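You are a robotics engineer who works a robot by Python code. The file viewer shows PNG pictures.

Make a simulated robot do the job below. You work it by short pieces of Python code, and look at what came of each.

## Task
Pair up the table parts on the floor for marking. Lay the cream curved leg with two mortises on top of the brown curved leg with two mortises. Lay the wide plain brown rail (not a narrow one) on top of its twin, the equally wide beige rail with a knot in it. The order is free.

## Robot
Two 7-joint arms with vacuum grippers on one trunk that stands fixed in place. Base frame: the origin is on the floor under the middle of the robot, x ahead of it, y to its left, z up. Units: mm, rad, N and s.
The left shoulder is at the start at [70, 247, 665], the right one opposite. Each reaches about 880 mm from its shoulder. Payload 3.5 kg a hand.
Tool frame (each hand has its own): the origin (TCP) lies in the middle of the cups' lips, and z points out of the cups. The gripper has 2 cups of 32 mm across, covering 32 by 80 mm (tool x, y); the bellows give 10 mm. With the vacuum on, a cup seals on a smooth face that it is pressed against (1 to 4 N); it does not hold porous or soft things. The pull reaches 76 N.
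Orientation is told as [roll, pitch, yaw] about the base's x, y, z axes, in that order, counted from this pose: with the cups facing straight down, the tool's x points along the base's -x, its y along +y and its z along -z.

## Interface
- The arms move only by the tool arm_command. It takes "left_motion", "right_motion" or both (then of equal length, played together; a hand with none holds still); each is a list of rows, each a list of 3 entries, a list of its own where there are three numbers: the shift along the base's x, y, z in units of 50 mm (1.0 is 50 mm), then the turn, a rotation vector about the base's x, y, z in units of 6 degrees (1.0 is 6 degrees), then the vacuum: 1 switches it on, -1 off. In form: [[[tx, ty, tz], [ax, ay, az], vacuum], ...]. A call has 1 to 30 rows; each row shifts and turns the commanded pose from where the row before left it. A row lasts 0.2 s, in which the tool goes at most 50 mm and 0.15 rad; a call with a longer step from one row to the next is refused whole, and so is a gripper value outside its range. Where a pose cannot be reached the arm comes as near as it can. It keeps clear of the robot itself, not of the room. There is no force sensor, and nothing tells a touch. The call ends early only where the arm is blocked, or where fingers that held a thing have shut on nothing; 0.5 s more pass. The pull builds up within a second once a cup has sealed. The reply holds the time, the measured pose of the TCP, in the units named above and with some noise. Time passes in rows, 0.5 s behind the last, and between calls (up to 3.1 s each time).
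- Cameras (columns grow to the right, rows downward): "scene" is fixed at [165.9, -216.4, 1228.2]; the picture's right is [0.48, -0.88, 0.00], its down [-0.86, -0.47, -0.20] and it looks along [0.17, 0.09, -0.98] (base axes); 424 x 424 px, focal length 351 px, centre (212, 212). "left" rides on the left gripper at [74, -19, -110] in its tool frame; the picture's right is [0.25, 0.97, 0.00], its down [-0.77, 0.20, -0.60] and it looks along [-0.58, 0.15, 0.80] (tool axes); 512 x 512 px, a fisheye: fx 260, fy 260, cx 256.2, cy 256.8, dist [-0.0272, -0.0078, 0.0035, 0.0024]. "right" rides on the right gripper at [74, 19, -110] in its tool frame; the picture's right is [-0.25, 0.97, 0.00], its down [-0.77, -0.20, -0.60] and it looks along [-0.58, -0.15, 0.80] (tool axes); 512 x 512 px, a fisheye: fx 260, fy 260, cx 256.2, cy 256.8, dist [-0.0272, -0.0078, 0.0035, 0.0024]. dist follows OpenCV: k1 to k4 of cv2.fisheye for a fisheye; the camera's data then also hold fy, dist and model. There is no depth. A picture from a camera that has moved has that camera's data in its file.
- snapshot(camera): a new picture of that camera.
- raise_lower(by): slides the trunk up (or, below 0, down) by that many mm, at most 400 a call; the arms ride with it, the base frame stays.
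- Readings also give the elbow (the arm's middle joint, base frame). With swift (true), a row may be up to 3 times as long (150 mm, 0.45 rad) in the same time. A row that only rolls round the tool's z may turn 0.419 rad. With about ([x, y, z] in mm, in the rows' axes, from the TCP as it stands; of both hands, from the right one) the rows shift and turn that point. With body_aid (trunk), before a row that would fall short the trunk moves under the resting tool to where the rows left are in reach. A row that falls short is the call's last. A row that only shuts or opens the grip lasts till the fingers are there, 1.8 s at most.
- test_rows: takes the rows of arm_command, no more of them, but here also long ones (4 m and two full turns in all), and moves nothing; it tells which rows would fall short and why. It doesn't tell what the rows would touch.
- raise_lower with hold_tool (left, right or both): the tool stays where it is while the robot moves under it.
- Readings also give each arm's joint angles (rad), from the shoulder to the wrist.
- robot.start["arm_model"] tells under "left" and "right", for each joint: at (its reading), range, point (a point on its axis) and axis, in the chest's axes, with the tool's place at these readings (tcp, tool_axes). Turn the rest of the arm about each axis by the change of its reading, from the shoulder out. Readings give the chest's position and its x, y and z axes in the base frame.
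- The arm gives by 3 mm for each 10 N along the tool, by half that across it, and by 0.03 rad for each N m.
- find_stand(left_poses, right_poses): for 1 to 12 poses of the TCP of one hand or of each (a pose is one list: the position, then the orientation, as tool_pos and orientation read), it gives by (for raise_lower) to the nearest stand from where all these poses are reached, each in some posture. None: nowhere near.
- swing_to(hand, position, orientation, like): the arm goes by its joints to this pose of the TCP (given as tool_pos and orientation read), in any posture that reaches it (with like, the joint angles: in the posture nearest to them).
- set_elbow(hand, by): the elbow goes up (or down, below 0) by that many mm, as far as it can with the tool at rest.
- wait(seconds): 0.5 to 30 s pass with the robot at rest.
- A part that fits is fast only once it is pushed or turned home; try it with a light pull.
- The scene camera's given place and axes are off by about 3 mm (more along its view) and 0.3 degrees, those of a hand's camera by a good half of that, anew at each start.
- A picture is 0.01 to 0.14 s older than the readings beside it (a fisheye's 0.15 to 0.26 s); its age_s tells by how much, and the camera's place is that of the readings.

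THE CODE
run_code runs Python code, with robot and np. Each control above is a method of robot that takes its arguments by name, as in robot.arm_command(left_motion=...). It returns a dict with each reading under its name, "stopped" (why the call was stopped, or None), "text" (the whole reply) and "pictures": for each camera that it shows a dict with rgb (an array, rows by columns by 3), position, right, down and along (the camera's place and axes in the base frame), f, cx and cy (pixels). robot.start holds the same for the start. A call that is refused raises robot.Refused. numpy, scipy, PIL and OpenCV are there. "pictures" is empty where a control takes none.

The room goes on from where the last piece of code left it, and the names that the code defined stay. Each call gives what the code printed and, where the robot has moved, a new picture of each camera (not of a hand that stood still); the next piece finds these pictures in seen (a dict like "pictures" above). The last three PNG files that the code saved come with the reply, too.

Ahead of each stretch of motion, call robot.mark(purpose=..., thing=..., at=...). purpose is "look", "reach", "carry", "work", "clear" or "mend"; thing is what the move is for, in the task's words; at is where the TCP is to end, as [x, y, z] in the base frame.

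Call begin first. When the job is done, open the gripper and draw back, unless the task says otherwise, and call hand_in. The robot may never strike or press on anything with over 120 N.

Request:
begin()

```text
The code runs in /workdir/runs/start0.
time_s: 0.0
left_tool_pos: [480.4, 260.3, 283.6]
left_orientation: [0.0, -0.001, 0.001]
left_joint angles: [2.044, 0.028, -0.017, 1.901, -0.002, -0.143, -0.033]
left_elbow: [400.4, 258.9, 797.3]
right_tool_pos: [589.0, -233.0, 324.2]
right_orientation: [0.002, 0.0, -0.001]
right_joint angles: [2.023, -0.106, -0.117, 1.534, -0.171, -0.485, 0.124]
right_elbow: [404.3, -214.4, 792.2]
trunk travel left (down, up): [-161.0, 679.0]
chest position: [-0.5, -0.3, 664.9]
chest axes: [[1.0, 0.0, -0.0002], [0.0, 1.0, 0.0], [0.0002, 0.0, 1.0]]
at 0 s; pictures: scene, right, left
```

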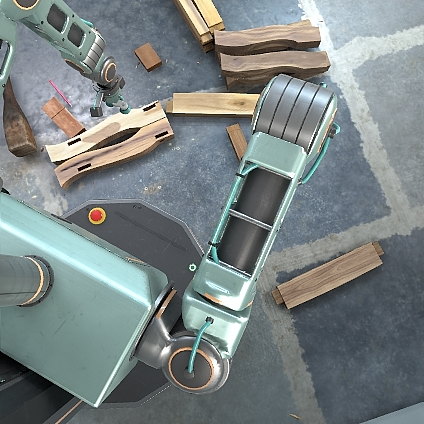

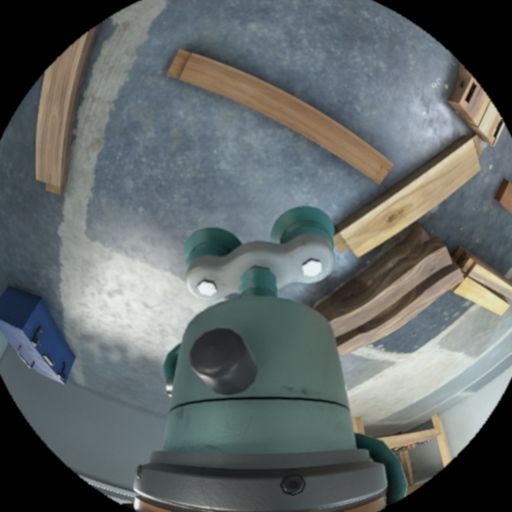

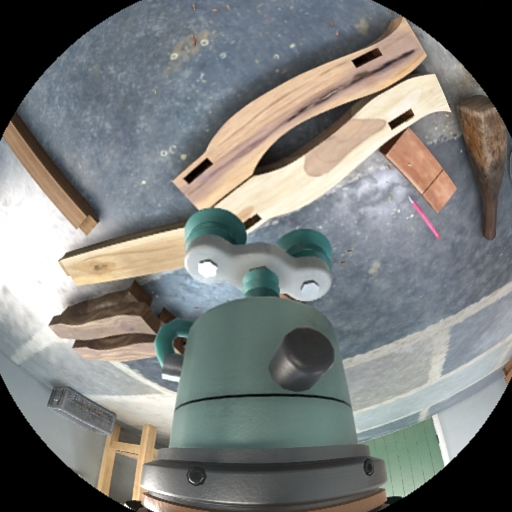

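```python
from PIL import Image
import cv2, json
print(robot.start.keys())
P=robot.start['pictures']
for k,v in P.items():
    print(k,{a:(b if a!='rgb' else b.shape) for a,b in v.items()})
    Image.fromarray(v['rgb']).resize((1272,1272) if k=='scene' else (1280,1280),Image.LANCZOS).save(f'{k}0.png')
print(robot.start['arm_model'])
print(robot.start['text'])
```

```text
dict_keys(['stopped', 'text', 'time_s', 'left_tool_pos', 'left_orientation', 'left_joint angles', 'left_elbow', 'right_tool_pos', 'right_orientation', 'right_joint angles', 'right_elbow', 'trunk travel left (down, up)', 'chest position', 'chest axes', 'pictures', 'arm_model'])
scene {'position': array([ 165.9, -216.4, 1228.2]), 'right': array([ 0.4772, -0.8788,  0.    ]), 'down': array([-0.8618, -0.468 , -0.1959]), 'along': array([ 0.1721,  0.0935, -0.9806]), 'f': 351.1, 'cx': 212.0, 'cy': 212.0, 'age_s': 0.089, 'rgb': (424, 424, 3)}
right {'position': array([ 516. , -213.1,  436.8]), 'right': array([2.515e-01, 9.679e-01, 7.000e-04]), 'down': array([ 0.7699, -0.2005,  0.6059]), 'along': array([ 0.5865, -0.1518, -0.7955]), 'f': 260.0, 'cx': 256.2, 'cy': 256.8, 'fy': 260.0, 'dist': array([-0.0272, -0.0078,  0.0035,  0.0024]), 'model': 'fisheye', 'age_s': 0.179, 'rgb': (512, 512, 3)}
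left {'position': array([407.9, 239.9, 394.1]), 'right': array([-2.528e-01,  9.675e-01,  5.000e-04]), 'down': array([0.7707, 0.2011, 0.6047]), 'along': array([ 0.5849,  0.1533, -0.7965]), 'f': 260.0, 'cx': 256.2, 'cy': 256.8, 'fy': 260.0, 'dist': array([-0.0272, -0.0078,  0.0035,  0.0024]), 'model': 'fisheye', 'age_s': 0.243, 'rgb': (512, 512, 3)}
{'left': {'at': [2.04361, 0.02793, -0.01728, 1.90031, -0.00262, -0.14312, -0.03246], 'range': [[-1.15192, 2.96706], [-0.40143, 2.56563], [-2.56563, 2.56563], [0.03491, 2.51327], [-1.46608, 1.46608], [-2.00713, 2.00713], [-3.00197, 3.00197]], 'point': [[69.9, 174.2, 0.1], [69.9, 246.7, 0.1], [165.2, 249.7, 48.9], [401.9, 257.2, 135.1], [469.2, 260.1, -113.9], [480.3, 260.5, -190.8], [480.3, 260.5, -245.8]], 'axis': [[0.0, -1.0, 0.0], [-0.4555, 0.0, 0.8902], [-0.8899, -0.028, -0.4554], [-0.0328, 0.9995, 0.0026], [0.9892, 0.0321, 0.1428], [0.0324, -0.9995, 0.0], [-0.0002, -0.0001, 1.0]], 'slides': [False, False, False, False, False, False, False], 'tcp': [480.3, 260.5, -380.8], 'tool_axes': [[-1.0, 0.0, -0.0002], [0.0, 1.0, 0.0001], [0.0002, 0.0001, -1.0]]}, 'right': {'at': [2.02284, -0.10594, -0.11659, 1.53432, -0.17087, -0.4852, 0.12462], 'range': [[-1.15192, 2.96706], [-0.40143, 2.56563], [-2.56563, 2.56563], [0.03491, 2.51327], [-1.46608, 1.46608], [-2.00713, 2.00713], [-3.00197, 3.00197]], 'point': [[69.9, -174.2, 0.1], [69.9, -246.7, 0.1], [165.7, -235.4, 46.6], [403.2, -212.5, 127.7], [552.7, -237.7, -81.0], [588.7, -233.2, -149.7], [588.7, -233.2, -204.7]], 'axis': [[0.0, -1.0, 0.0], [0.4369, 0.0, -0.8995], [0.8944, 0.1058, 0.4345], [-0.0437, 0.9876, -0.1505], [-0.8776, -0.1099, -0.4665], [0.1242, -0.9923, 0.0001], [0.0002, -0.0001, -1.0]], 'slides': [False, False, False, False, False, False, False], 'tcp': [588.7, -233.2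, -339.7], 'tool_axes': [[-1.0, 0.0, -0.0002], [0.0, 1.0, -0.0001], [0.0002, -0.0001, -1.0]]}}
time_s: 0.0
left_tool_pos: [480.4, 260.3, 283.6]
left_orientation: [0.0, -0.001, 0.001]
left_joint angles: [2.044, 0.028, -0.017, 1.901, -0.002, -0.143, -0.033]
left_elbow: [400.4, 258.9, 797.3]
right_tool_pos: [589.0, -233.0, 324.2]
right_orientation: [0.002, 0.0, -0.001]
right_joint angles: [2.023, -0.106, -0.117, 1.534, -0.171, -0.485, 0.124]
right_elbow: [404.3, -214.4, 792.2]
trunk travel left (down, up): [-161.0, 679.0]
chest position: [-0.5, -0.3, 664.9]
chest axes: [[1.0, 0.0, -0.0002], [0.0, 1.0, 0.0], [0.0002, 0.0, 1.0]]
at 0 s; pictures: scene0.png, right0.png, left0.png
```

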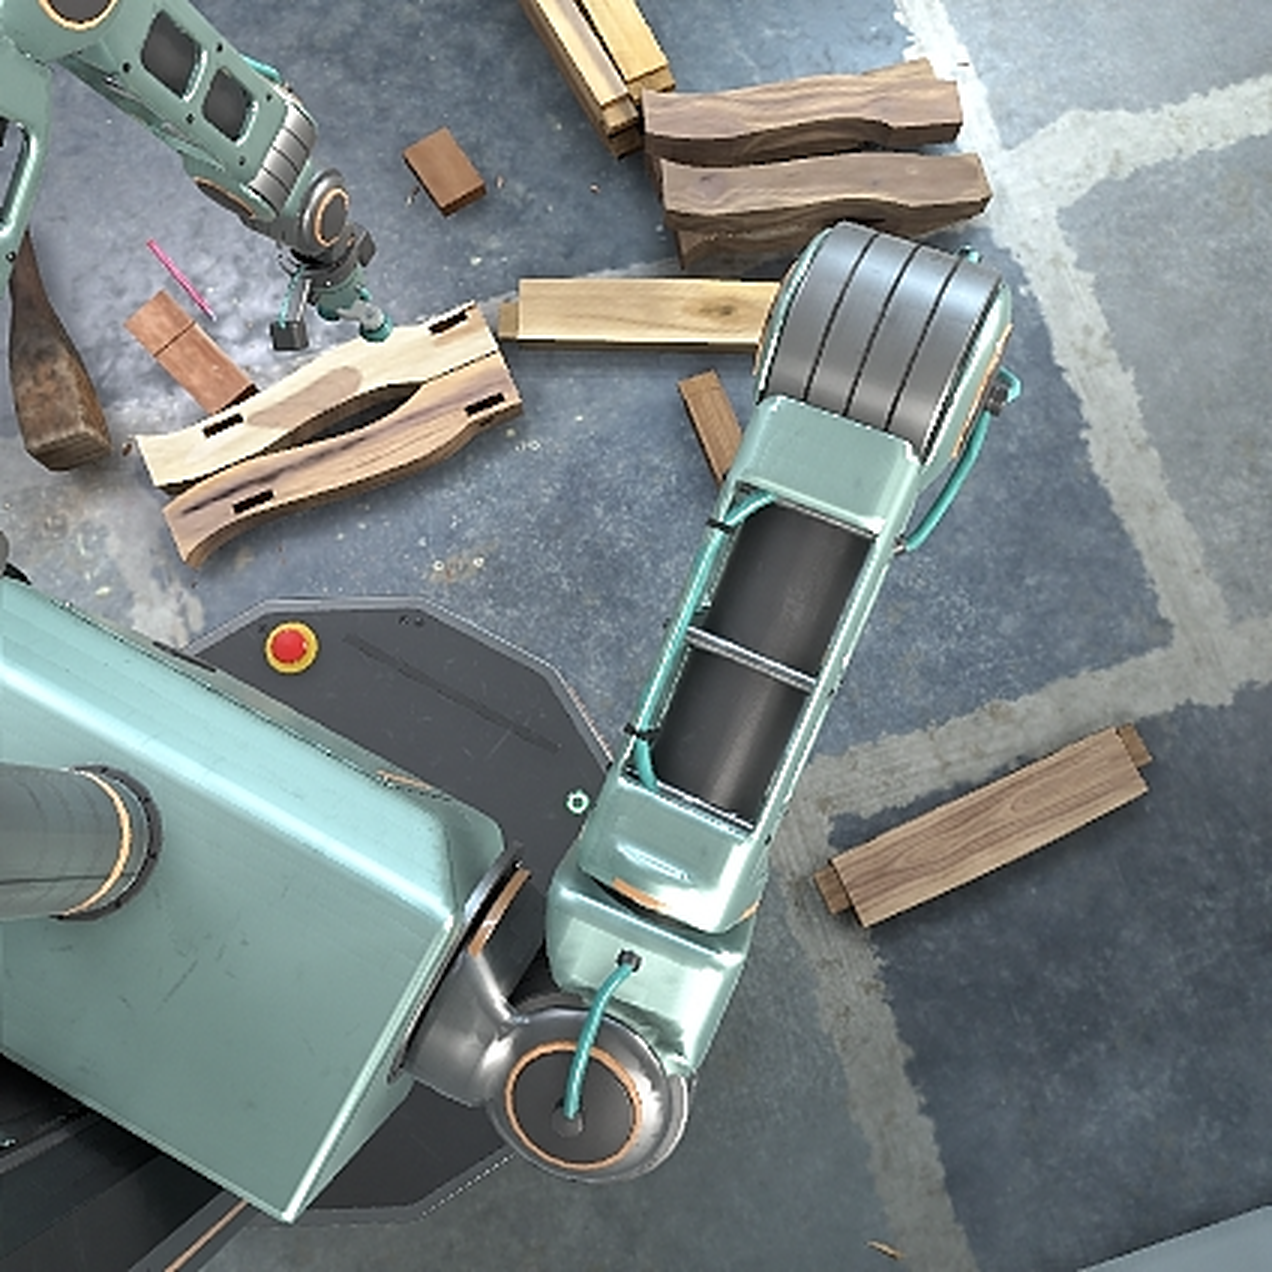

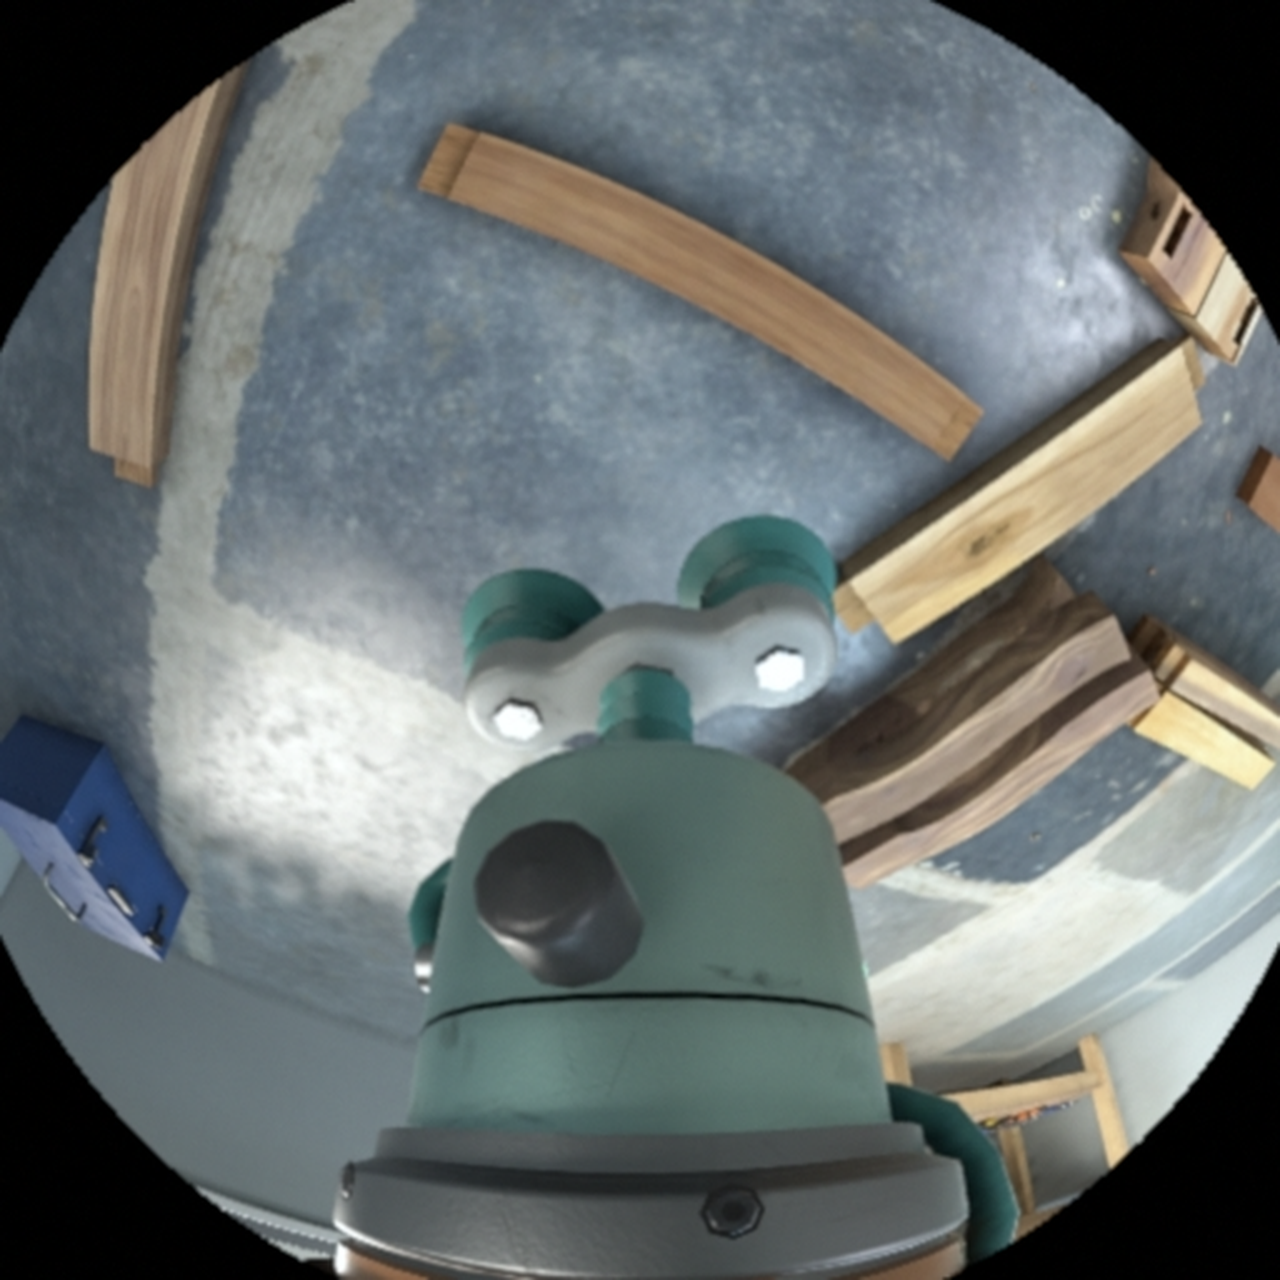

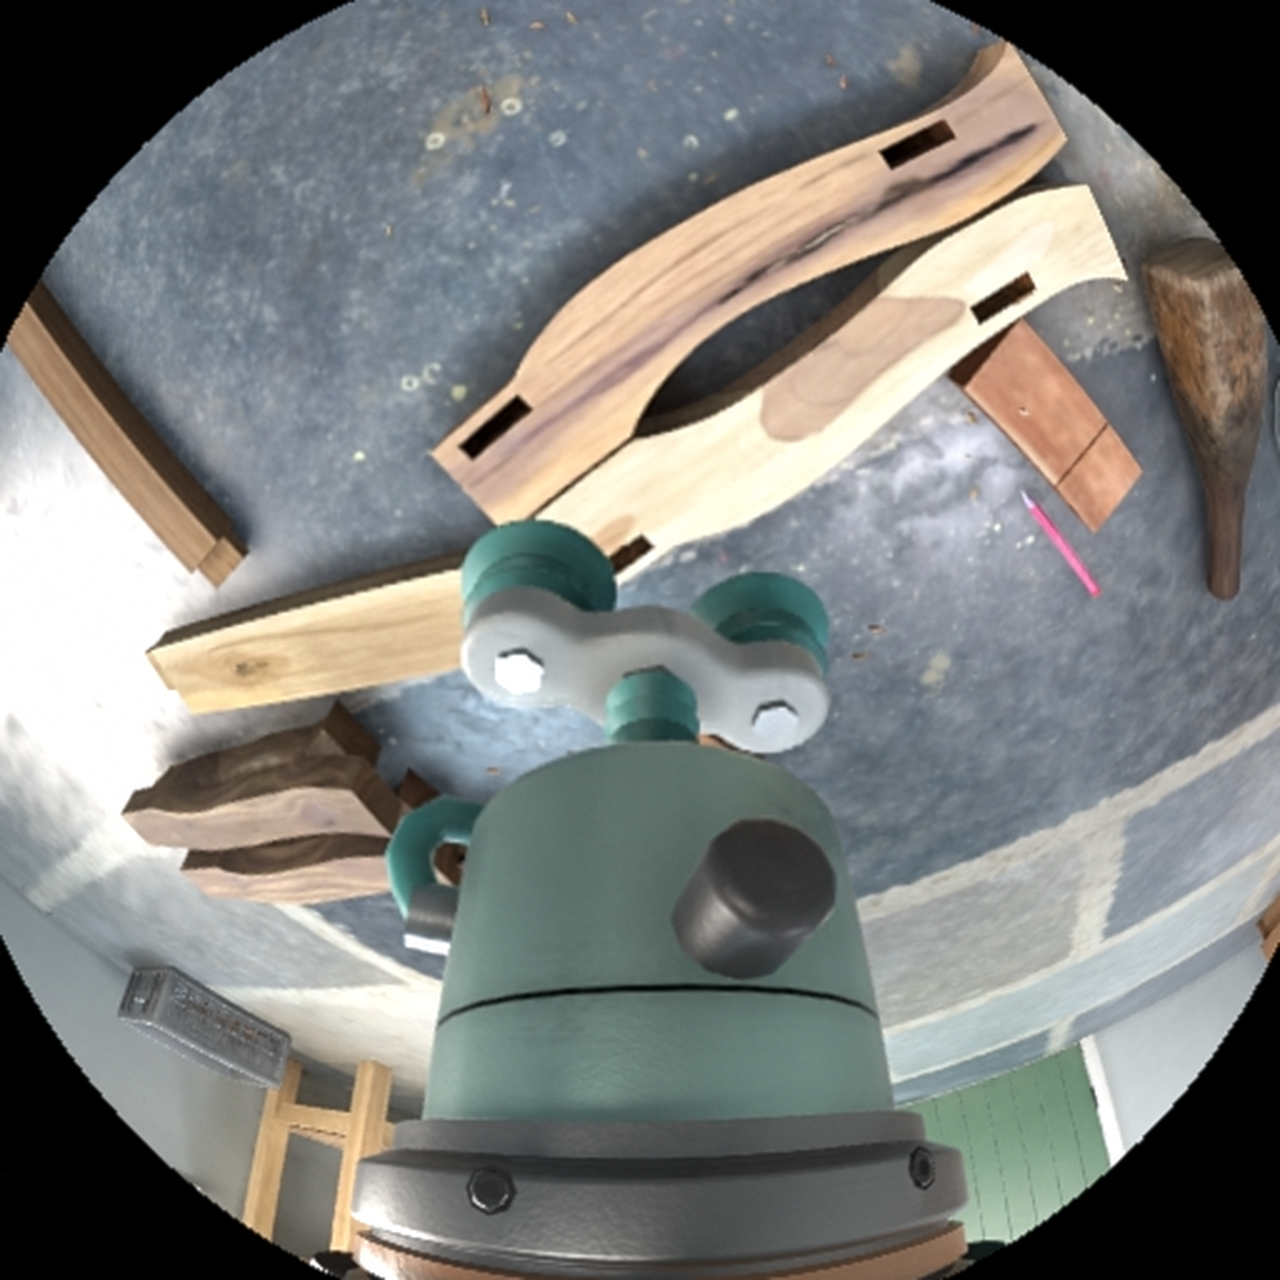

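```python
def ray(c,u,v):
    x=(u-c['cx'])/c['f']; y=(v-c['cy'])/c.get('fy',c['f'])
    if c.get('model')=='fisheye':
        td=np.hypot(x,y); th=td; k=c['dist']
        for _ in range(20):
            f=th*(1+k[0]*th**2+k[1]*th**4+k[2]*th**6+k[3]*th**8)-td
            df=1+3*k[0]*th**2+5*k[1]*th**4+7*k[2]*th**6+9*k[3]*th**8
            th-=f/df
        d=np.array([x/td*np.sin(th),y/td*np.sin(th),np.cos(th)])
    else: d=np.array([x,y,1.])
    w=d[0]*np.array(c['right'])+d[1]*np.array(c['down'])+d[2]*np.array(c['along'])
    return np.array(c['position'],float),w/np.linalg.norm(w)
def proj(c,X):
    X=np.asarray(X,float); D=X-np.array(c['position'])
    x=D@np.array(c['right']);y=D@np.array(c['down']);z=D@np.array(c['along'])
    if c.get('model')=='fisheye':
        r=np.hypot(x,y)+1e-9; th=np.arctan2(r,z);k=c['dist']
        td=th*(1+k[0]*th**2+k[1]*th**4+k[2]*th**6+k[3]*th**8)
        return np.stack([c['cx']+c['f']*td*x/r,c['cy']+c['fy']*td*y/r],-1)
    return np.stack([c['cx']+c['f']*x/z,c['cy']+c['f']*y/z],-1)
def onz(c,u,v,z):
    o,d=ray(c,u,v); return o+d*(z-o[2])/d[2]
def tri(*obs):
    A=np.zeros((3,3));b=np.zeros(3);R=[]
    for c,u,v in obs:
        o,d=ray(c,u,v);M=np.eye(3)-np.outer(d,d);A+=M;b+=M@o;R.append((o,M))
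    X=np.linalg.solve(A,b)
    return X.round(1),[round(float(np.linalg.norm(M@(X-o))),1) for o,M in R]
def ortho(c,z,xr,yr,s=2.0,grid=50):
    # up = +x, left = +y
    xs=np.arange(xr[1],xr[0],-1/s);ys=np.arange(yr[1],yr[0],-1/s)
    X,Y=np.meshgrid(xs,ys,indexing='ij')
    uv=proj(c,np.stack([X,Y,np.full_like(X,z)],-1)).astype(np.float32)
    im=cv2.remap(c['rgb'],uv[...,0]-OFF,uv[...,1]-OFF,cv2.INTER_CUBIC)
    im=np.ascontiguousarray(im)
    if grid:
        ov=im.copy()
        for x in range(int(np.ceil(xr[0]/grid))*grid,int(xr[1])+1,grid):
            r=int((xr[1]-x)*s);cv2.line(ov,(0,r),(im.shape[1],r),(255,255,0),1)
        for y in range(int(np.ceil(yr[0]/grid))*grid,int(yr[1])+1,grid):
            q=int((yr[1]-y)*s);cv2.line(ov,(q,0),(q,im.shape[0]),(255,255,0),1)
        im=cv2.addWeighted(im,.75,ov,.25,0)
        for x in range(int(np.ceil(xr[0]/grid))*grid,int(xr[1])+1,grid):
            cv2.putText(im,str(x),(2,int((xr[1]-x)*s)-2),0,.45,(255,0,0),1)
        for y in range(int(np.ceil(yr[0]/grid))*grid,int(yr[1])+1,grid):
            cv2.putText(im,str(y),(int((yr[1]-y)*s)+2,12),0,.45,(255,0,0),1)
    return im
OFF=0.0
S0,L0,R0=P['scene'],P['left'],P['right']
s=lambda u,v:(S0,u/3-.5,v/3-.5)
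l=lambda u,v:(L0,u/2.5-.5,v/2.5-.5)
r=lambda u,v:(R0,u/2.5-.5,v/2.5-.5)
print('brown mort1',tri(s(485,405),l(495,427),r(1180,230)))
print('brown mort2',tri(s(253,500),l(917,144)))
print('cream mort2',tri(s(223,425),l(1002,297)))
print('cream mort1',tri(s(449,320),r(1247,320)))
print('brown corner',tri(s(522,404),l(431,453),r(1146,258)))
print('cream corner a',tri(s(134,437),l(1127,280)))
print('cream corner b',tri(s(157,487),l(1087,186)))
print('brown corner a',tri(s(164,511),l(1066,139)))
print('brown corner b',tri(s(186,561),l(1008,41)))
print('knot',tri(s(722,311),l(247,667),r(985,541)))
print('beige c',tri(s(520,280),r(1201,422)),tri(s(519,339),r(1181,346)))
print('beige d',tri(l(190,712),r(895,645)),tri(l(156,651),r(848,582)))
print('wide',tri(s(1147,790),r(90,447)),tri(s(1114,731),r(152,463)))
print('narrow',tri(s(680,383),l(220,537),r(983,412)),tri(s(712,371),l(217,587),r(950,460)))
Image.fromarray(ortho(S0,40,(100,950),(-750,650),1.0)).save('a.png')
```

```text
brown mort1 (array([537.4, 189.9,  42.9]), [3.4, 2.1, 1.9])
brown mort2 (array([304.6, 370.7,  38.8]), [4.6, 4.6])
cream mort2 (array([368.4, 463.7,  20. ]), [4.5, 4.5])
cream mort1 (array([613.1, 291.2,  32.8]), [2.2, 2.2])
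brown corner (array([562.4, 152.8,  38.1]), [4.0, 2.2, 2.4])
cream corner a (array([303.9, 556.6,  14.4]), [2.3, 2.3])
cream corner b (array([263.6, 491.2,  23.9]), [1.7, 1.7])
brown corner a (array([242.4, 465.1,  26.1]), [2.4, 2.4])
brown corner b (array([203.4, 404.5,  33.4]), [2.2, 2.2])
knot (array([785. ,  -3.2,  31.6]), [5.5, 3.2, 3.1])
beige c (array([712.6, 248.8,  14.8]), [0.6, 0.6]) (array([639.3, 207.9,  20.6]), [0.1, 0.1])
beige d (array([866.1, -88.2,  32.2]), [2.3, 2.3]) (array([ 804.5, -121.9,   21.3]), [0.3, 0.3])
wide (array([ 491.4, -685. ,   42.4]), [1.5, 1.5]) (array([ 537. , -629.2,   33.8]), [1.8, 1.8])
narrow (array([668.3,  -7.9,  38.3]), [11.2, 14.0, 7.7]) (array([714.3, -28.5,  22.2]), [6.0, 2.9, 4.4])
at 0 s; pictures: a.png
```

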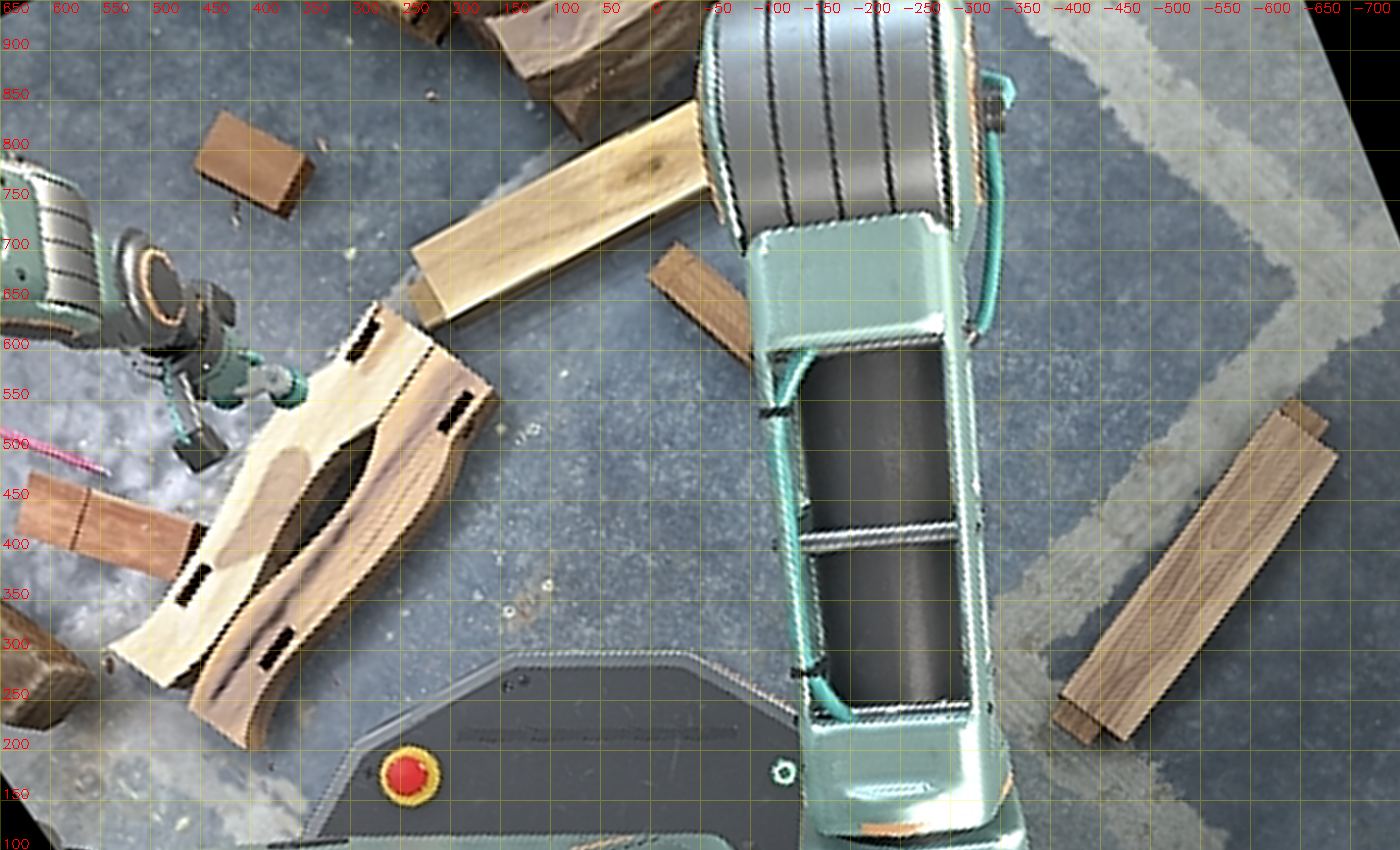

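```python
def snap(cam,n=4):
    cs=[robot.snapshot(camera=cam)['pictures'][cam] for _ in range(n)]
    c=dict(cs[-1]); c['rgb']=np.mean([x['rgb'].astype(float) for x in cs],0).round().astype(np.uint8)
    for k in ['position','right','down','along']: c[k]=np.mean([x[k] for x in cs],0)
    return c
S1,L1,R1=snap('scene'),snap('left'),snap('right')
for c in (S1,L1,R1): print(c['position'],c['along'])
Image.fromarray(ortho(S1,0,(150,900),(-200,650),1.5)).save('a.png')
Image.fromarray(ortho(L1,0,(150,900),(-200,650),1.5)).save('b.png')
Image.fromarray(ortho(R1,0,(150,1000),(-800,350),1.2)).save('c.png')
```

```text
[ 165.9 -216.4 1228.2] [ 0.1721  0.0935 -0.9806]
[407.9 239.9 394.1] [ 0.5849  0.1533 -0.7965]
[ 516.  -213.1  436.8] [ 0.5865 -0.1518 -0.7955]
at 0 s; pictures: a.png, b.png, c.png
```

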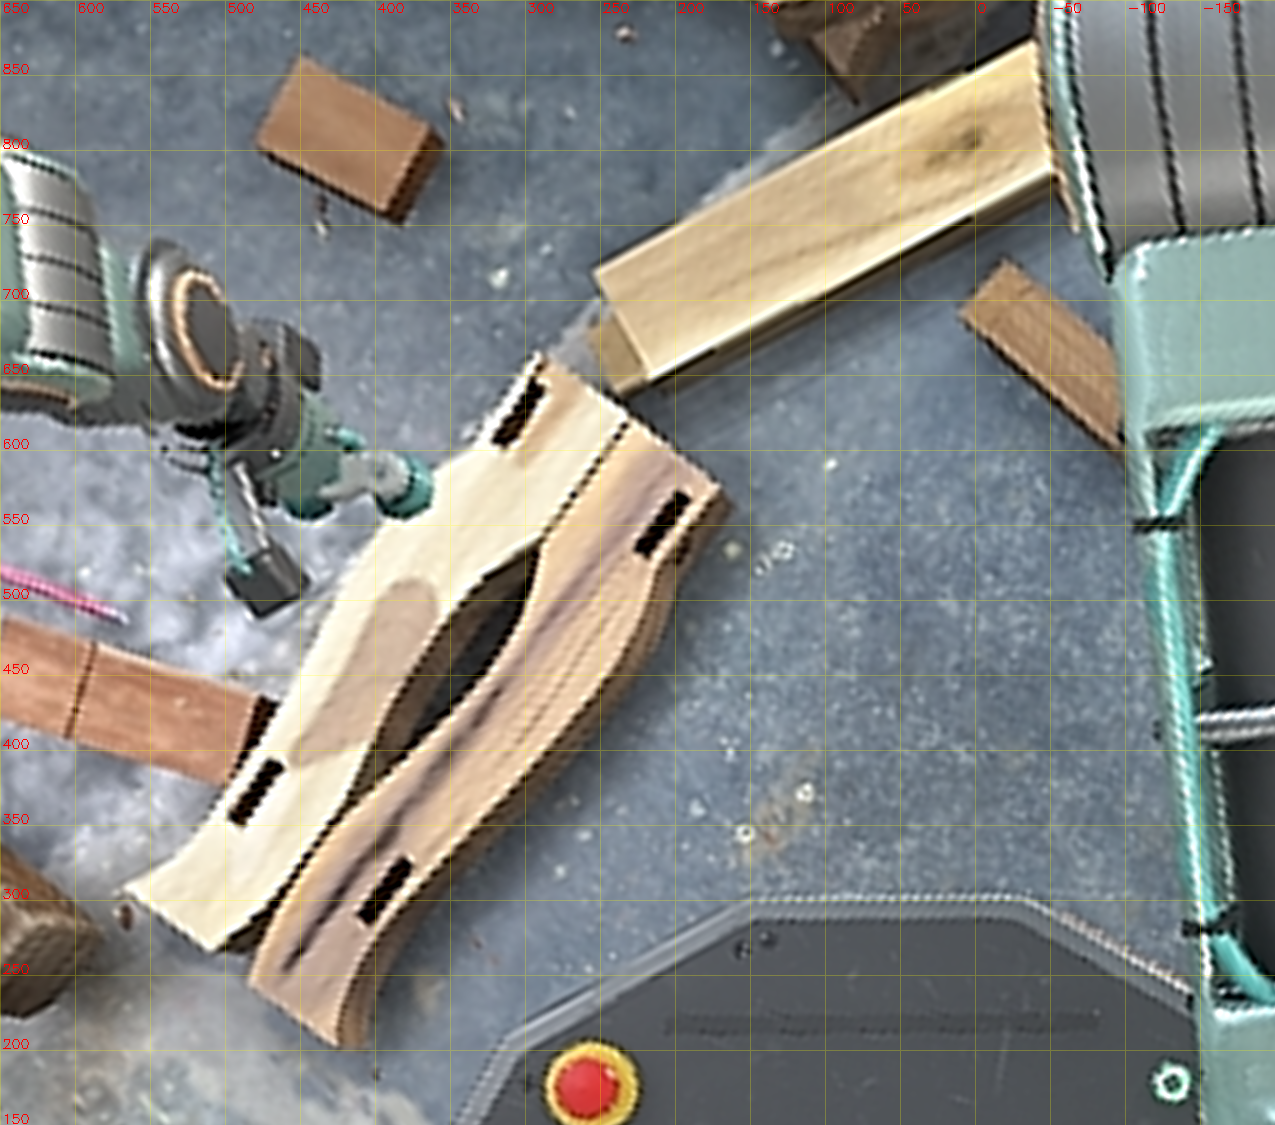

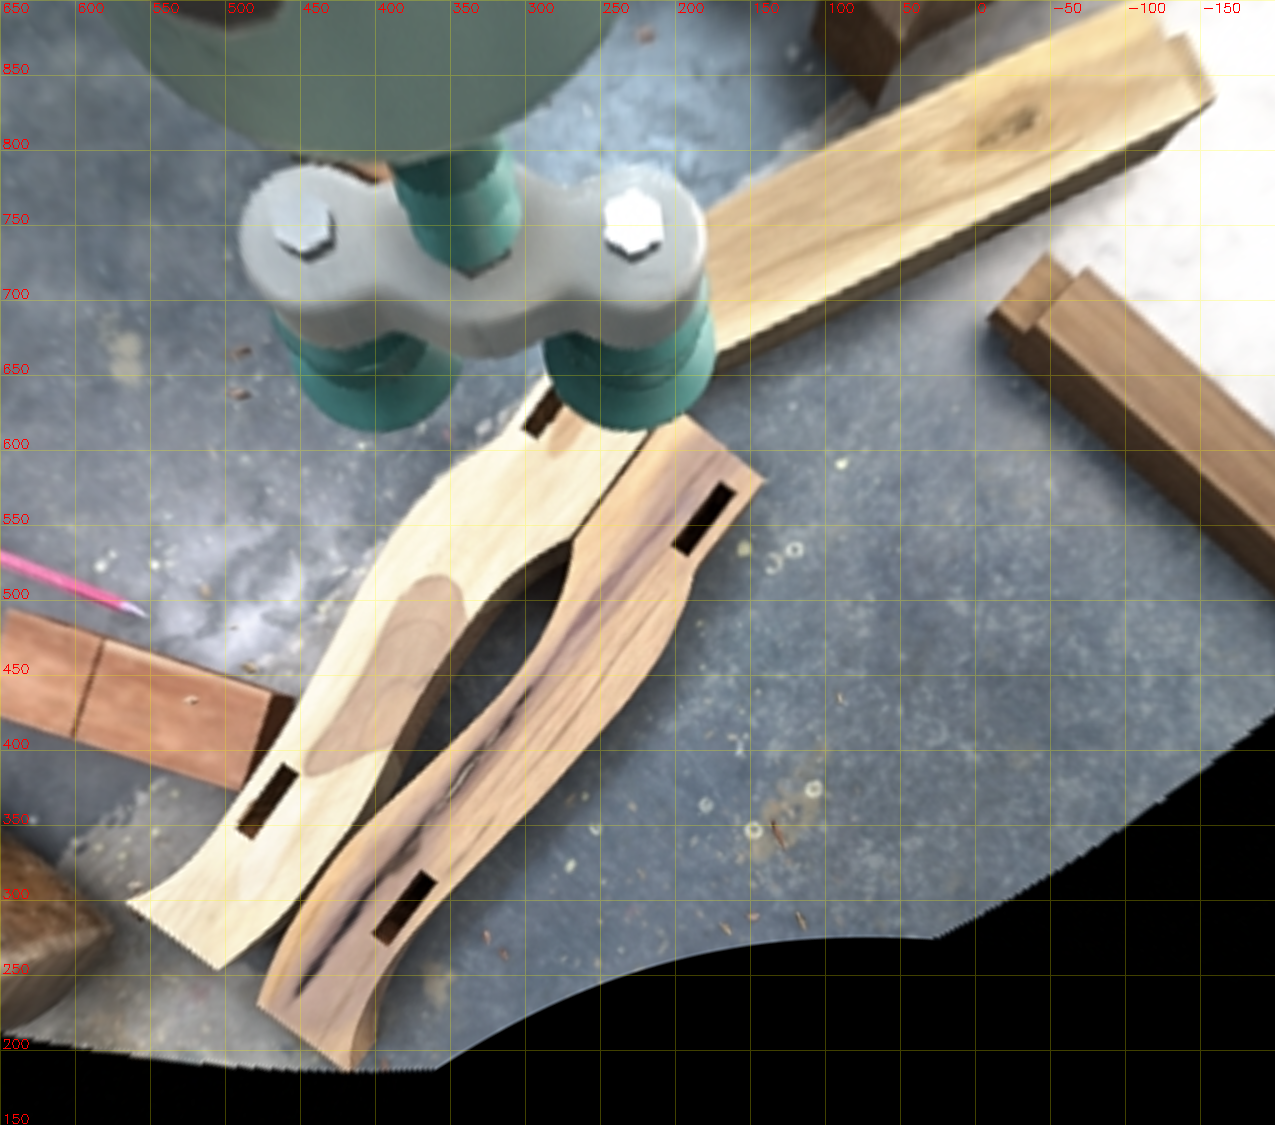

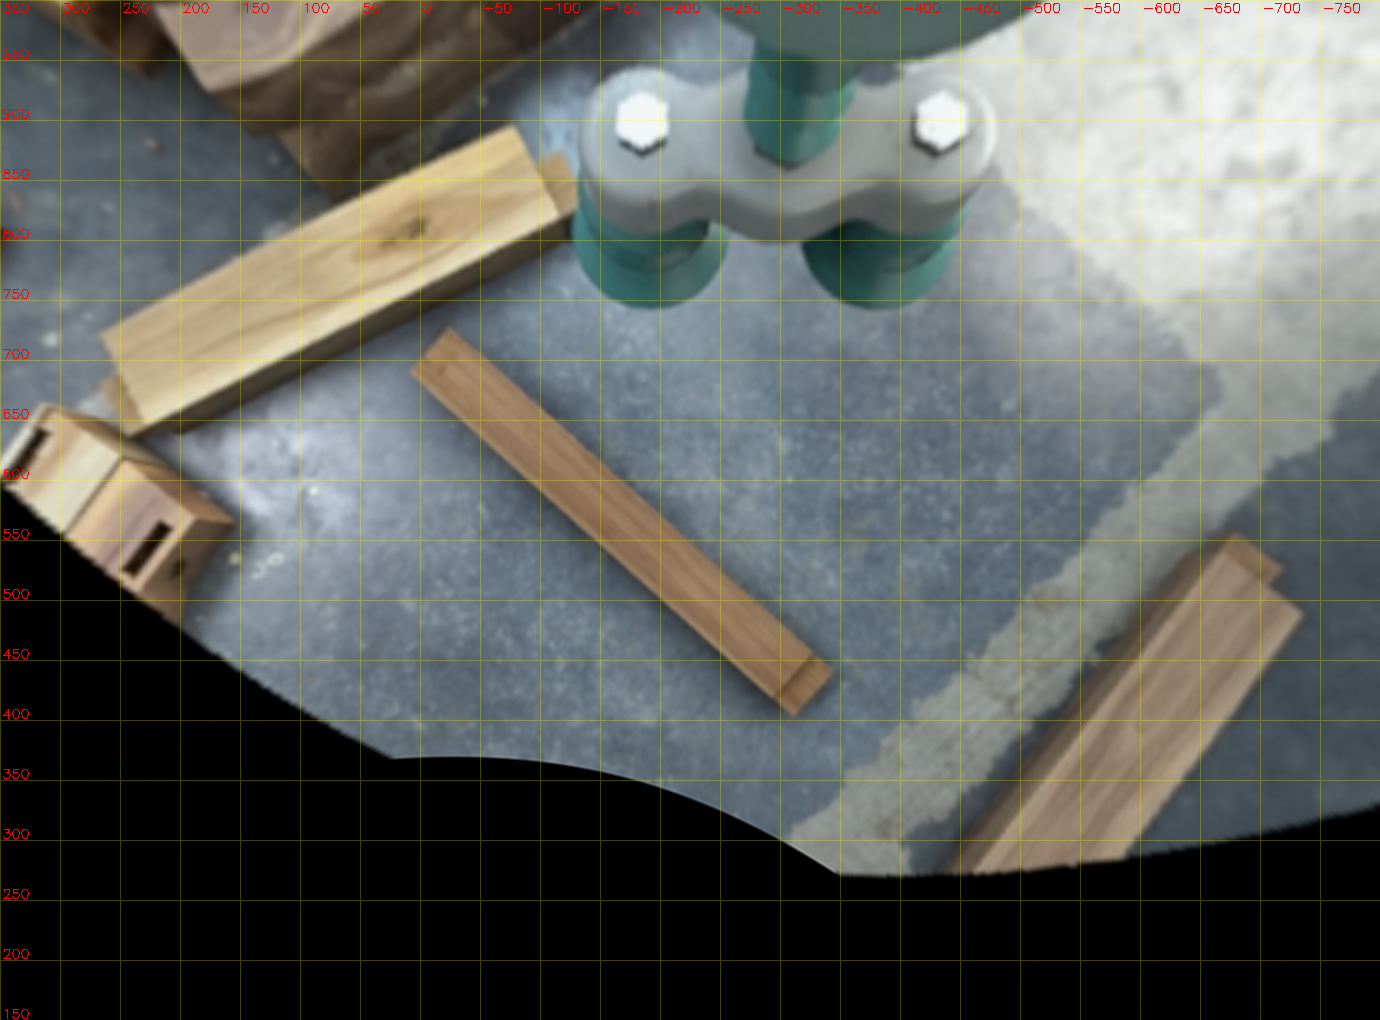

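```python
from scipy.spatial.transform import Rotation as Rot
from scipy.optimize import least_squares
def hp(im,s1=2.0,s2=10):
    g=cv2.cvtColor(im,cv2.COLOR_RGB2GRAY).astype(np.float32)
    return cv2.GaussianBlur(g,(0,0),s1)-cv2.GaussianBlur(g,(0,0),s2)
def match(ca,cb,x,y,z=0,h=35,m=18):
    A=hp(ortho(ca,z,(x-h-m,x+h+m),(y-h-m,y+h+m),1,0))[m:-m,m:-m]
    B=hp(ortho(cb,z,(x-h-m,x+h+m),(y-h-m,y+h+m),1,0))
    c=cv2.matchTemplate(B,A,cv2.TM_CCOEFF_NORMED)
    i,j=np.unravel_index(c.argmax(),c.shape)
    if not(0<i<c.shape[0]-1 and 0<j<c.shape[1]-1): return 0,0,0
    di=.5*(c[i-1,j]-c[i+1,j])/(c[i-1,j]-2*c[i,j]+c[i+1,j]); dj=.5*(c[i,j-1]-c[i,j+1])/(c[i,j-1]-2*c[i,j]+c[i,j+1])
    return -(i+di-m),-(j+dj-m),c.max()
cams={'S':S1,'L':L1,'R':R1}
M=[]
for a,b,pts in [('S','L',[(360,130),(340,220),(420,130),(540,100),(590,70),(450,50),(380,20),(500,0),(420,-60),(860,260)]),
                ('S','R',[(540,100),(590,70),(450,50),(500,0),(420,-60),(480,-60),(730,330),(850,260),(790,280),(380,-400),(450,-430),(520,-480),(600,-560),(660,-660),(760,-580),(600,-420),(700,-450),(650,-730)]),
                ('L','R',[(540,100),(590,70),(470,70),(500,0),(420,-60),(480,-60),(410,0),(420,-120),(860,260)])]:
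    for x,y in pts:
        dx,dy,c=match(cams[a],cams[b],x,y)
        print(a,b,x,y,np.round([dx,dy,c],2))
        if c>0.6: M.append((a,proj(cams[a],[x,y,0]),b,proj(cams[b],[x+dx,y+dy,0])))
def adj(c,p):
    d=dict(c);R=Rot.from_rotvec(np.radians(p[3:6])).as_matrix()
    d['position']=c['position']+p[:3]
    for k in ['right','down','along']: d[k]=R@c[k]
    return d
def res(p):
    cc={k:adj(cams[k],p[6*i:6*i+6]) for i,k in enumerate('SLR')}
    o=[]
    for a,ua,b,ub in M: o+=list((onz(cc[a],*ua,0)-onz(cc[b],*ub,0))[:2]/0.7)
    sig=np.array([3,3,5,.3,.3,.3]+[1.7,1.7,2,.2,.2,.2]*2)
    return np.r_[o,p/sig]
sol=least_squares(res,np.zeros(18),loss='soft_l1')
print(sol.x.reshape(3,6).round(2)); print((sol.fun[:-18]*.7).round(1))
```

```text
S L 360 130 [ 2.3  -5.71  0.96]
S L 340 220 [ 2.92 -6.31  0.93]
S L 420 130 [ 1.98 -6.23  0.95]
S L 540 100 [ 0.34 -7.37  0.94]
S L 590 70 [-0.03 -7.74  0.96]
S L 450 50 [ 0.89 -5.79  0.96]
S L 380 20 [ 1.08 -4.73  0.96]
S L 500 0 [-0.08 -6.03  0.96]
S L 420 -60 [ 0.08 -4.59  0.96]
S L 860 260 [0 0 0]
S R 540 100 [ 0.11 -6.89  0.57]
S R 590 70 [ 0.42 -8.68  0.33]
S R 450 50 [ 0.77 -6.41  0.94]
S R 500 0 [-0.03 -6.99  0.94]
S R 420 -60 [-0.3  -6.14  0.95]
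S R 480 -60 [-0.44 -6.61  0.94]
S R 730 330 [ 2.54 -9.78  0.92]
S R 850 260 [ 1.81 -9.92  0.85]
S R 790 280 [  2.07 -10.3    0.9 ]
S R 380 -400 [-3.38 -5.69  0.95]
S R 450 -430 [-3.75 -6.34  0.96]
S R 520 -480 [-4.4  -7.37  0.95]
S R 600 -560 [-4.73 -8.51  0.97]
S R 660 -660 [-5.47 -9.3   0.97]
S R 760 -580 [11.43  9.72  0.61]
S R 600 -420 [-3.87 -8.08  0.95]
S R 700 -450 [-4.19 -9.03  0.9 ]
S R 650 -730 [-6.36 -9.84  0.96]
L R 540 100 [-1.21  1.25  0.55]
L R 590 70 [0 0 0]
L R 470 70 [-0.02 -0.24  0.93]
L R 500 0 [ 0.16 -0.99  0.96]
L R 420 -60 [-0.46 -1.53  0.98]
L R 480 -60 [-0.07 -1.38  0.98]
L R 410 0 [ 1.6  -1.01  0.5 ]
L R 420 -120 [-0.59 -1.84  0.68]
L R 860 260 [0 0 0]
[[ 0.1  -0.72 -3.02 -0.13  0.05 -0.5 ]
 [-0.36  0.37  1.65 -0.06  0.06  0.03]
 [ 0.32 -0.14 -1.32  0.06  0.07  0.04]]
[ -0.1   0.    0.2   0.1  -0.3  -0.    0.2   0.2  -0.    0.3  -0.1  -0.1
  -0.   -0.2   0.    0.1  -0.   -0.1  -0.2  -0.1   0.1   0.1  -0.1   0.1
  -0.    0.   -0.    0.    0.1  -0.6  -0.    0.2  -0.2  -0.1  -0.   -0.1
   0.2   0.1  -0.    0.2   0.    0.  -15.9 -19.6   0.3   0.2   0.5   0.1
   0.3   0.3  -0.1  -0.2  -0.1   0.1  -0.    0.1   0.    0.1   0.1  -0. ]
at 0 s; pictures: none, as the robot has not moved
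```

```python
corr={k:sol.x[6*i:6*i+6] for i,k in enumerate('SLR')}
S,L,R=[adj(cams[k],corr[k]) for k in 'SLR']
def height(ca,cb,x,y,h=30,zs=np.arange(10,70,1.)):
    sc=[]
    for z in zs:
        A=hp(ortho(ca,z,(x-h-15,x+h+15),(y-h-15,y+h+15),1,0),1.5,6)[15:-15,15:-15];B=hp(ortho(cb,z,(x-h-15,x+h+15),(y-h-15,y+h+15),1,0),1.5,6)[15:-15,15:-15]
        sc.append(np.corrcoef(A.ravel(),B.ravel())[0,1])
    i=int(np.argmax(sc));return zs[i],round(sc[i],2)
for n,x,y in [('bm1',538,187),('bm2',305,367),('cm2',367,451),('cblob',480,350),('bstreak',400,315),('knot',785,-5)]:
    print(n,height(S,L,x,y,22),height(L,R,x,y,22),height(S,R,x,y,22))
for x,y in [(490,-640),(420,-590),(350,-540)]: print(height(S,R,x,y,20))
Image.fromarray(ortho(S,40,(170,700),(100,600),2)).save('a.png')
Image.fromarray(ortho(L,40,(170,700),(100,600),2)).save('b.png')
```

```text
bm1 (np.float64(40.0), np.float64(0.98)) (np.float64(40.0), np.float64(0.96)) (np.float64(40.0), np.float64(0.95))
numpy/lib/_function_base_impl.py:3065: RuntimeWarning: invalid value encountered in divide
  c /= stddev[:, None]
numpy/lib/_function_base_impl.py:3066: RuntimeWarning: invalid value encountered in divide
  c /= stddev[None, :]
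bm2 (np.float64(40.0), np.float64(0.98)) (np.float64(63.0), np.float64(nan)) (np.float64(63.0), np.float64(nan))
cm2 (np.float64(40.0), np.float64(0.98)) (np.float64(10.0), np.float64(nan)) (np.float64(10.0), np.float64(nan))
cblob (np.float64(39.0), np.float64(0.97)) (np.float64(57.0), np.float64(nan)) (np.float64(57.0), np.float64(nan))
bstreak (np.float64(40.0), np.float64(0.96)) (np.float64(10.0), np.float64(0.11)) (np.float64(51.0), np.float64(0.09))
knot (np.float64(30.0), np.float64(0.97)) (np.float64(30.0), np.float64(0.99)) (np.float64(29.0), np.float64(0.96))
(np.float64(30.0), np.float64(0.85))
(np.float64(30.0), np.float64(0.9))
(np.float64(29.0), np.float64(0.87))
at 0 s; pictures: a.png, b.png
```

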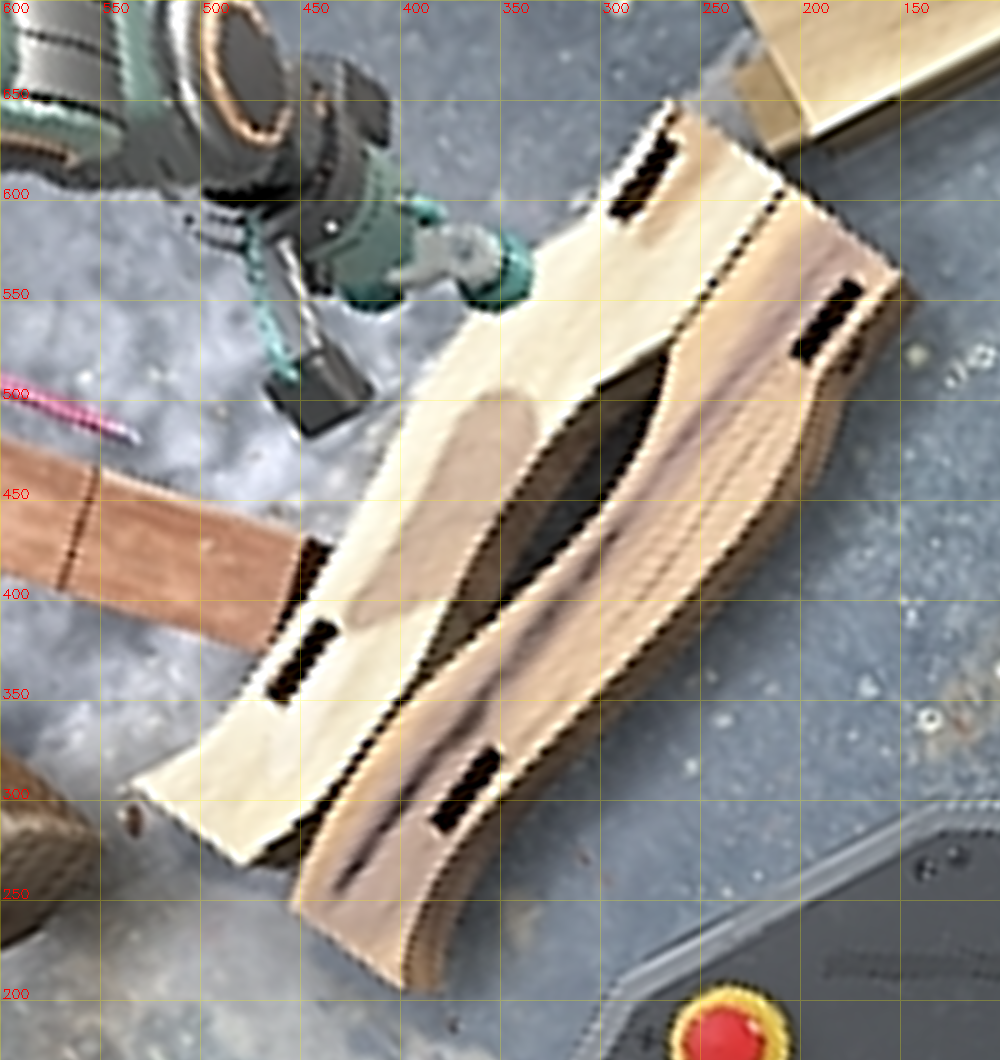

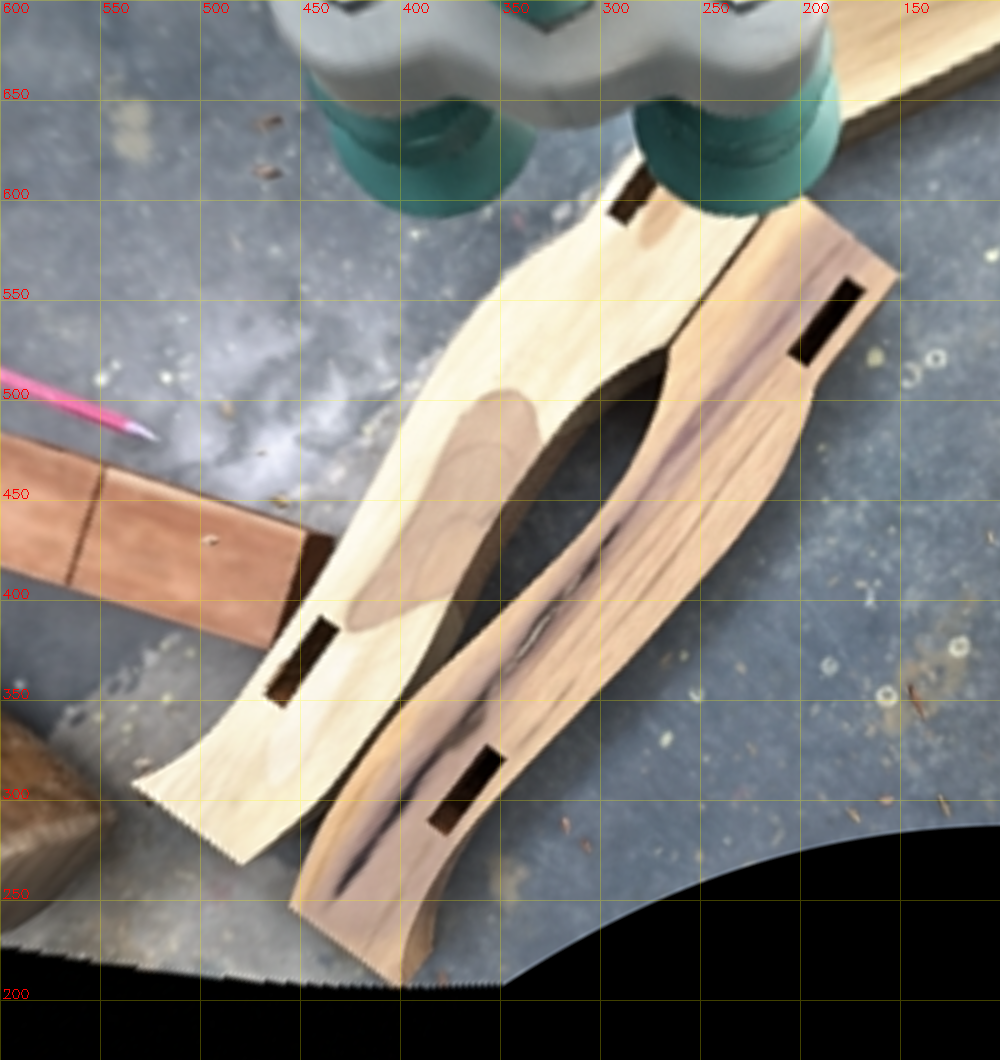

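```python
def px2(p,x1=700,y1=600,s=2): p=np.array(p,float);return np.c_[x1-p[:,1]/s,y1-p[:,0]/s]
cream=px2([(672,100),(783,184),(672,340),(630,362),(595,388),(560,425),(520,475),(480,535),(450,600),(420,665),(390,710),(350,765),(310,812),(243,864),(132,785),(175,765),(205,738),(260,660),(330,545),(370,480),(410,405),(445,345),(480,300),(530,255),(588,218),(620,170)])
brown=px2([(790,188),(902,274),(818,382),(808,420),(795,455),(770,500),(720,560),(650,637),(580,710),(500,795),(455,850),(425,905),(405,960),(402,990),(290,906),(305,860),(330,805),(370,745),(410,700),(480,630),(550,560),(605,500),(640,450),(662,400),(670,348)])
def cen(p):
    m=cv2.moments(p.astype(np.float32));return np.array([m['m10']/m['m00'],m['m01']/m['m00']]),m['m00'],np.degrees(.5*np.arctan2(2*m['mu11'],m['mu20']-m['mu02']))
print(cen(cream),cen(brown))
ch=(cream[0]+cream[1])/2;cf=(cream[13]+cream[14])/2;bh=(brown[0]+brown[1])/2;bf=(brown[13]+brown[14])/2
ang=lambda v:np.degrees(np.arctan2(v[1],v[0]))
print(ch,cf,ang(ch-cf),np.linalg.norm(ch-cf),(ch+cf)/2);print(bh,bf,ang(bh-bf),np.linalg.norm(bh-bf),(bh+bf)/2)
def R2(a): a=np.radians(a);return np.array([[np.cos(a),-np.sin(a)],[np.sin(a),np.cos(a)]])
def topx(p,x1=700,y1=600,s=2): return np.c_[(y1-p[:,1])*s,(x1-p[:,0])*s].round().astype(np.int32)
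def mask(p): m=np.zeros((1200,1100),np.uint8);cv2.fillPoly(m,[topx(p)],1);return m
cc,bc=cen(cream)[0],cen(brown)[0];mb=mask(brown)
nb=R2(90)@(bh-bf)/np.linalg.norm(bh-bf)
for base in (0,180):
  for da in (-8,-6,-4,-2,0,2,4):
    print(base+da,[round(float((mask((cream-cc)@R2(base+da).T+bc+nb*o)&mb).sum()/mb.sum()),2) for o in (-15,-10,-5,0,5,10,15)])
im=ortho(L,40,(170,700),(100,600),2)
da=ang(bh-bf)-ang(ch-cf)
q=(cream-(ch+cf)/2)@R2(da).T+(bh+bf)/2
cv2.polylines(im,[topx(q)],True,(0,255,0),1);cv2.circle(im,tuple(topx(cen(q)[0][None])[0].tolist()),4,(0,255,0),-1)
q=(cream-cc)@R2(da).T+bc
cv2.polylines(im,[topx(q)],True,(255,0,0),1)
for c in (cc,bc): cv2.circle(im,tuple(topx(c[None])[0].tolist()),4,(255,0,0),-1)
Image.fromarray(im).save('a.png')
Image.fromarray(np.vstack([ortho(R,30,(600,900),(-180,280),2.5),ortho(L,30,(600,900),(-180,280),2.5)])).save('b.png')
Image.fromarray(ortho(S,30,(180,580),(-730,-380),2.5)).save('c.png')
```

```text
(array([461.7189502 , 368.31528352]), 29755.625, np.float64(-36.48161676116139)) (array([409.84718104, 301.23005463]), 29427.25, np.float64(-37.160104879183756))
[629.   236.25] [287.75 506.25] -38.351354816731096 435.1454498210914 [458.375 371.25 ]
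[584.5 177. ] [226. 427.] -34.88999408233308 437.0609225268258 [405.25 302.  ]
-8 [0.75, 0.78, 0.78, 0.76, 0.73, 0.69, 0.66]
-6 [0.76, 0.79, 0.81, 0.8, 0.77, 0.73, 0.69]
-4 [0.77, 0.8, 0.82, 0.82, 0.81, 0.77, 0.73]
-2 [0.76, 0.8, 0.82, 0.83, 0.83, 0.81, 0.77]
0 [0.75, 0.79, 0.81, 0.83, 0.83, 0.82, 0.78]
2 [0.74, 0.78, 0.8, 0.82, 0.83, 0.8, 0.76]
4 [0.73, 0.76, 0.79, 0.8, 0.78, 0.76, 0.73]
172 [0.71, 0.75, 0.79, 0.81, 0.8, 0.76, 0.72]
174 [0.74, 0.79, 0.83, 0.84, 0.83, 0.8, 0.75]
176 [0.76, 0.82, 0.86, 0.87, 0.86, 0.83, 0.77]
178 [0.77, 0.84, 0.88, 0.89, 0.88, 0.83, 0.77]
180 [0.77, 0.84, 0.88, 0.9, 0.88, 0.83, 0.77]
182 [0.77, 0.82, 0.86, 0.86, 0.85, 0.82, 0.76]
184 [0.76, 0.79, 0.81, 0.81, 0.81, 0.8, 0.76]
at 0 s; pictures: a.png, b.png, c.png
```

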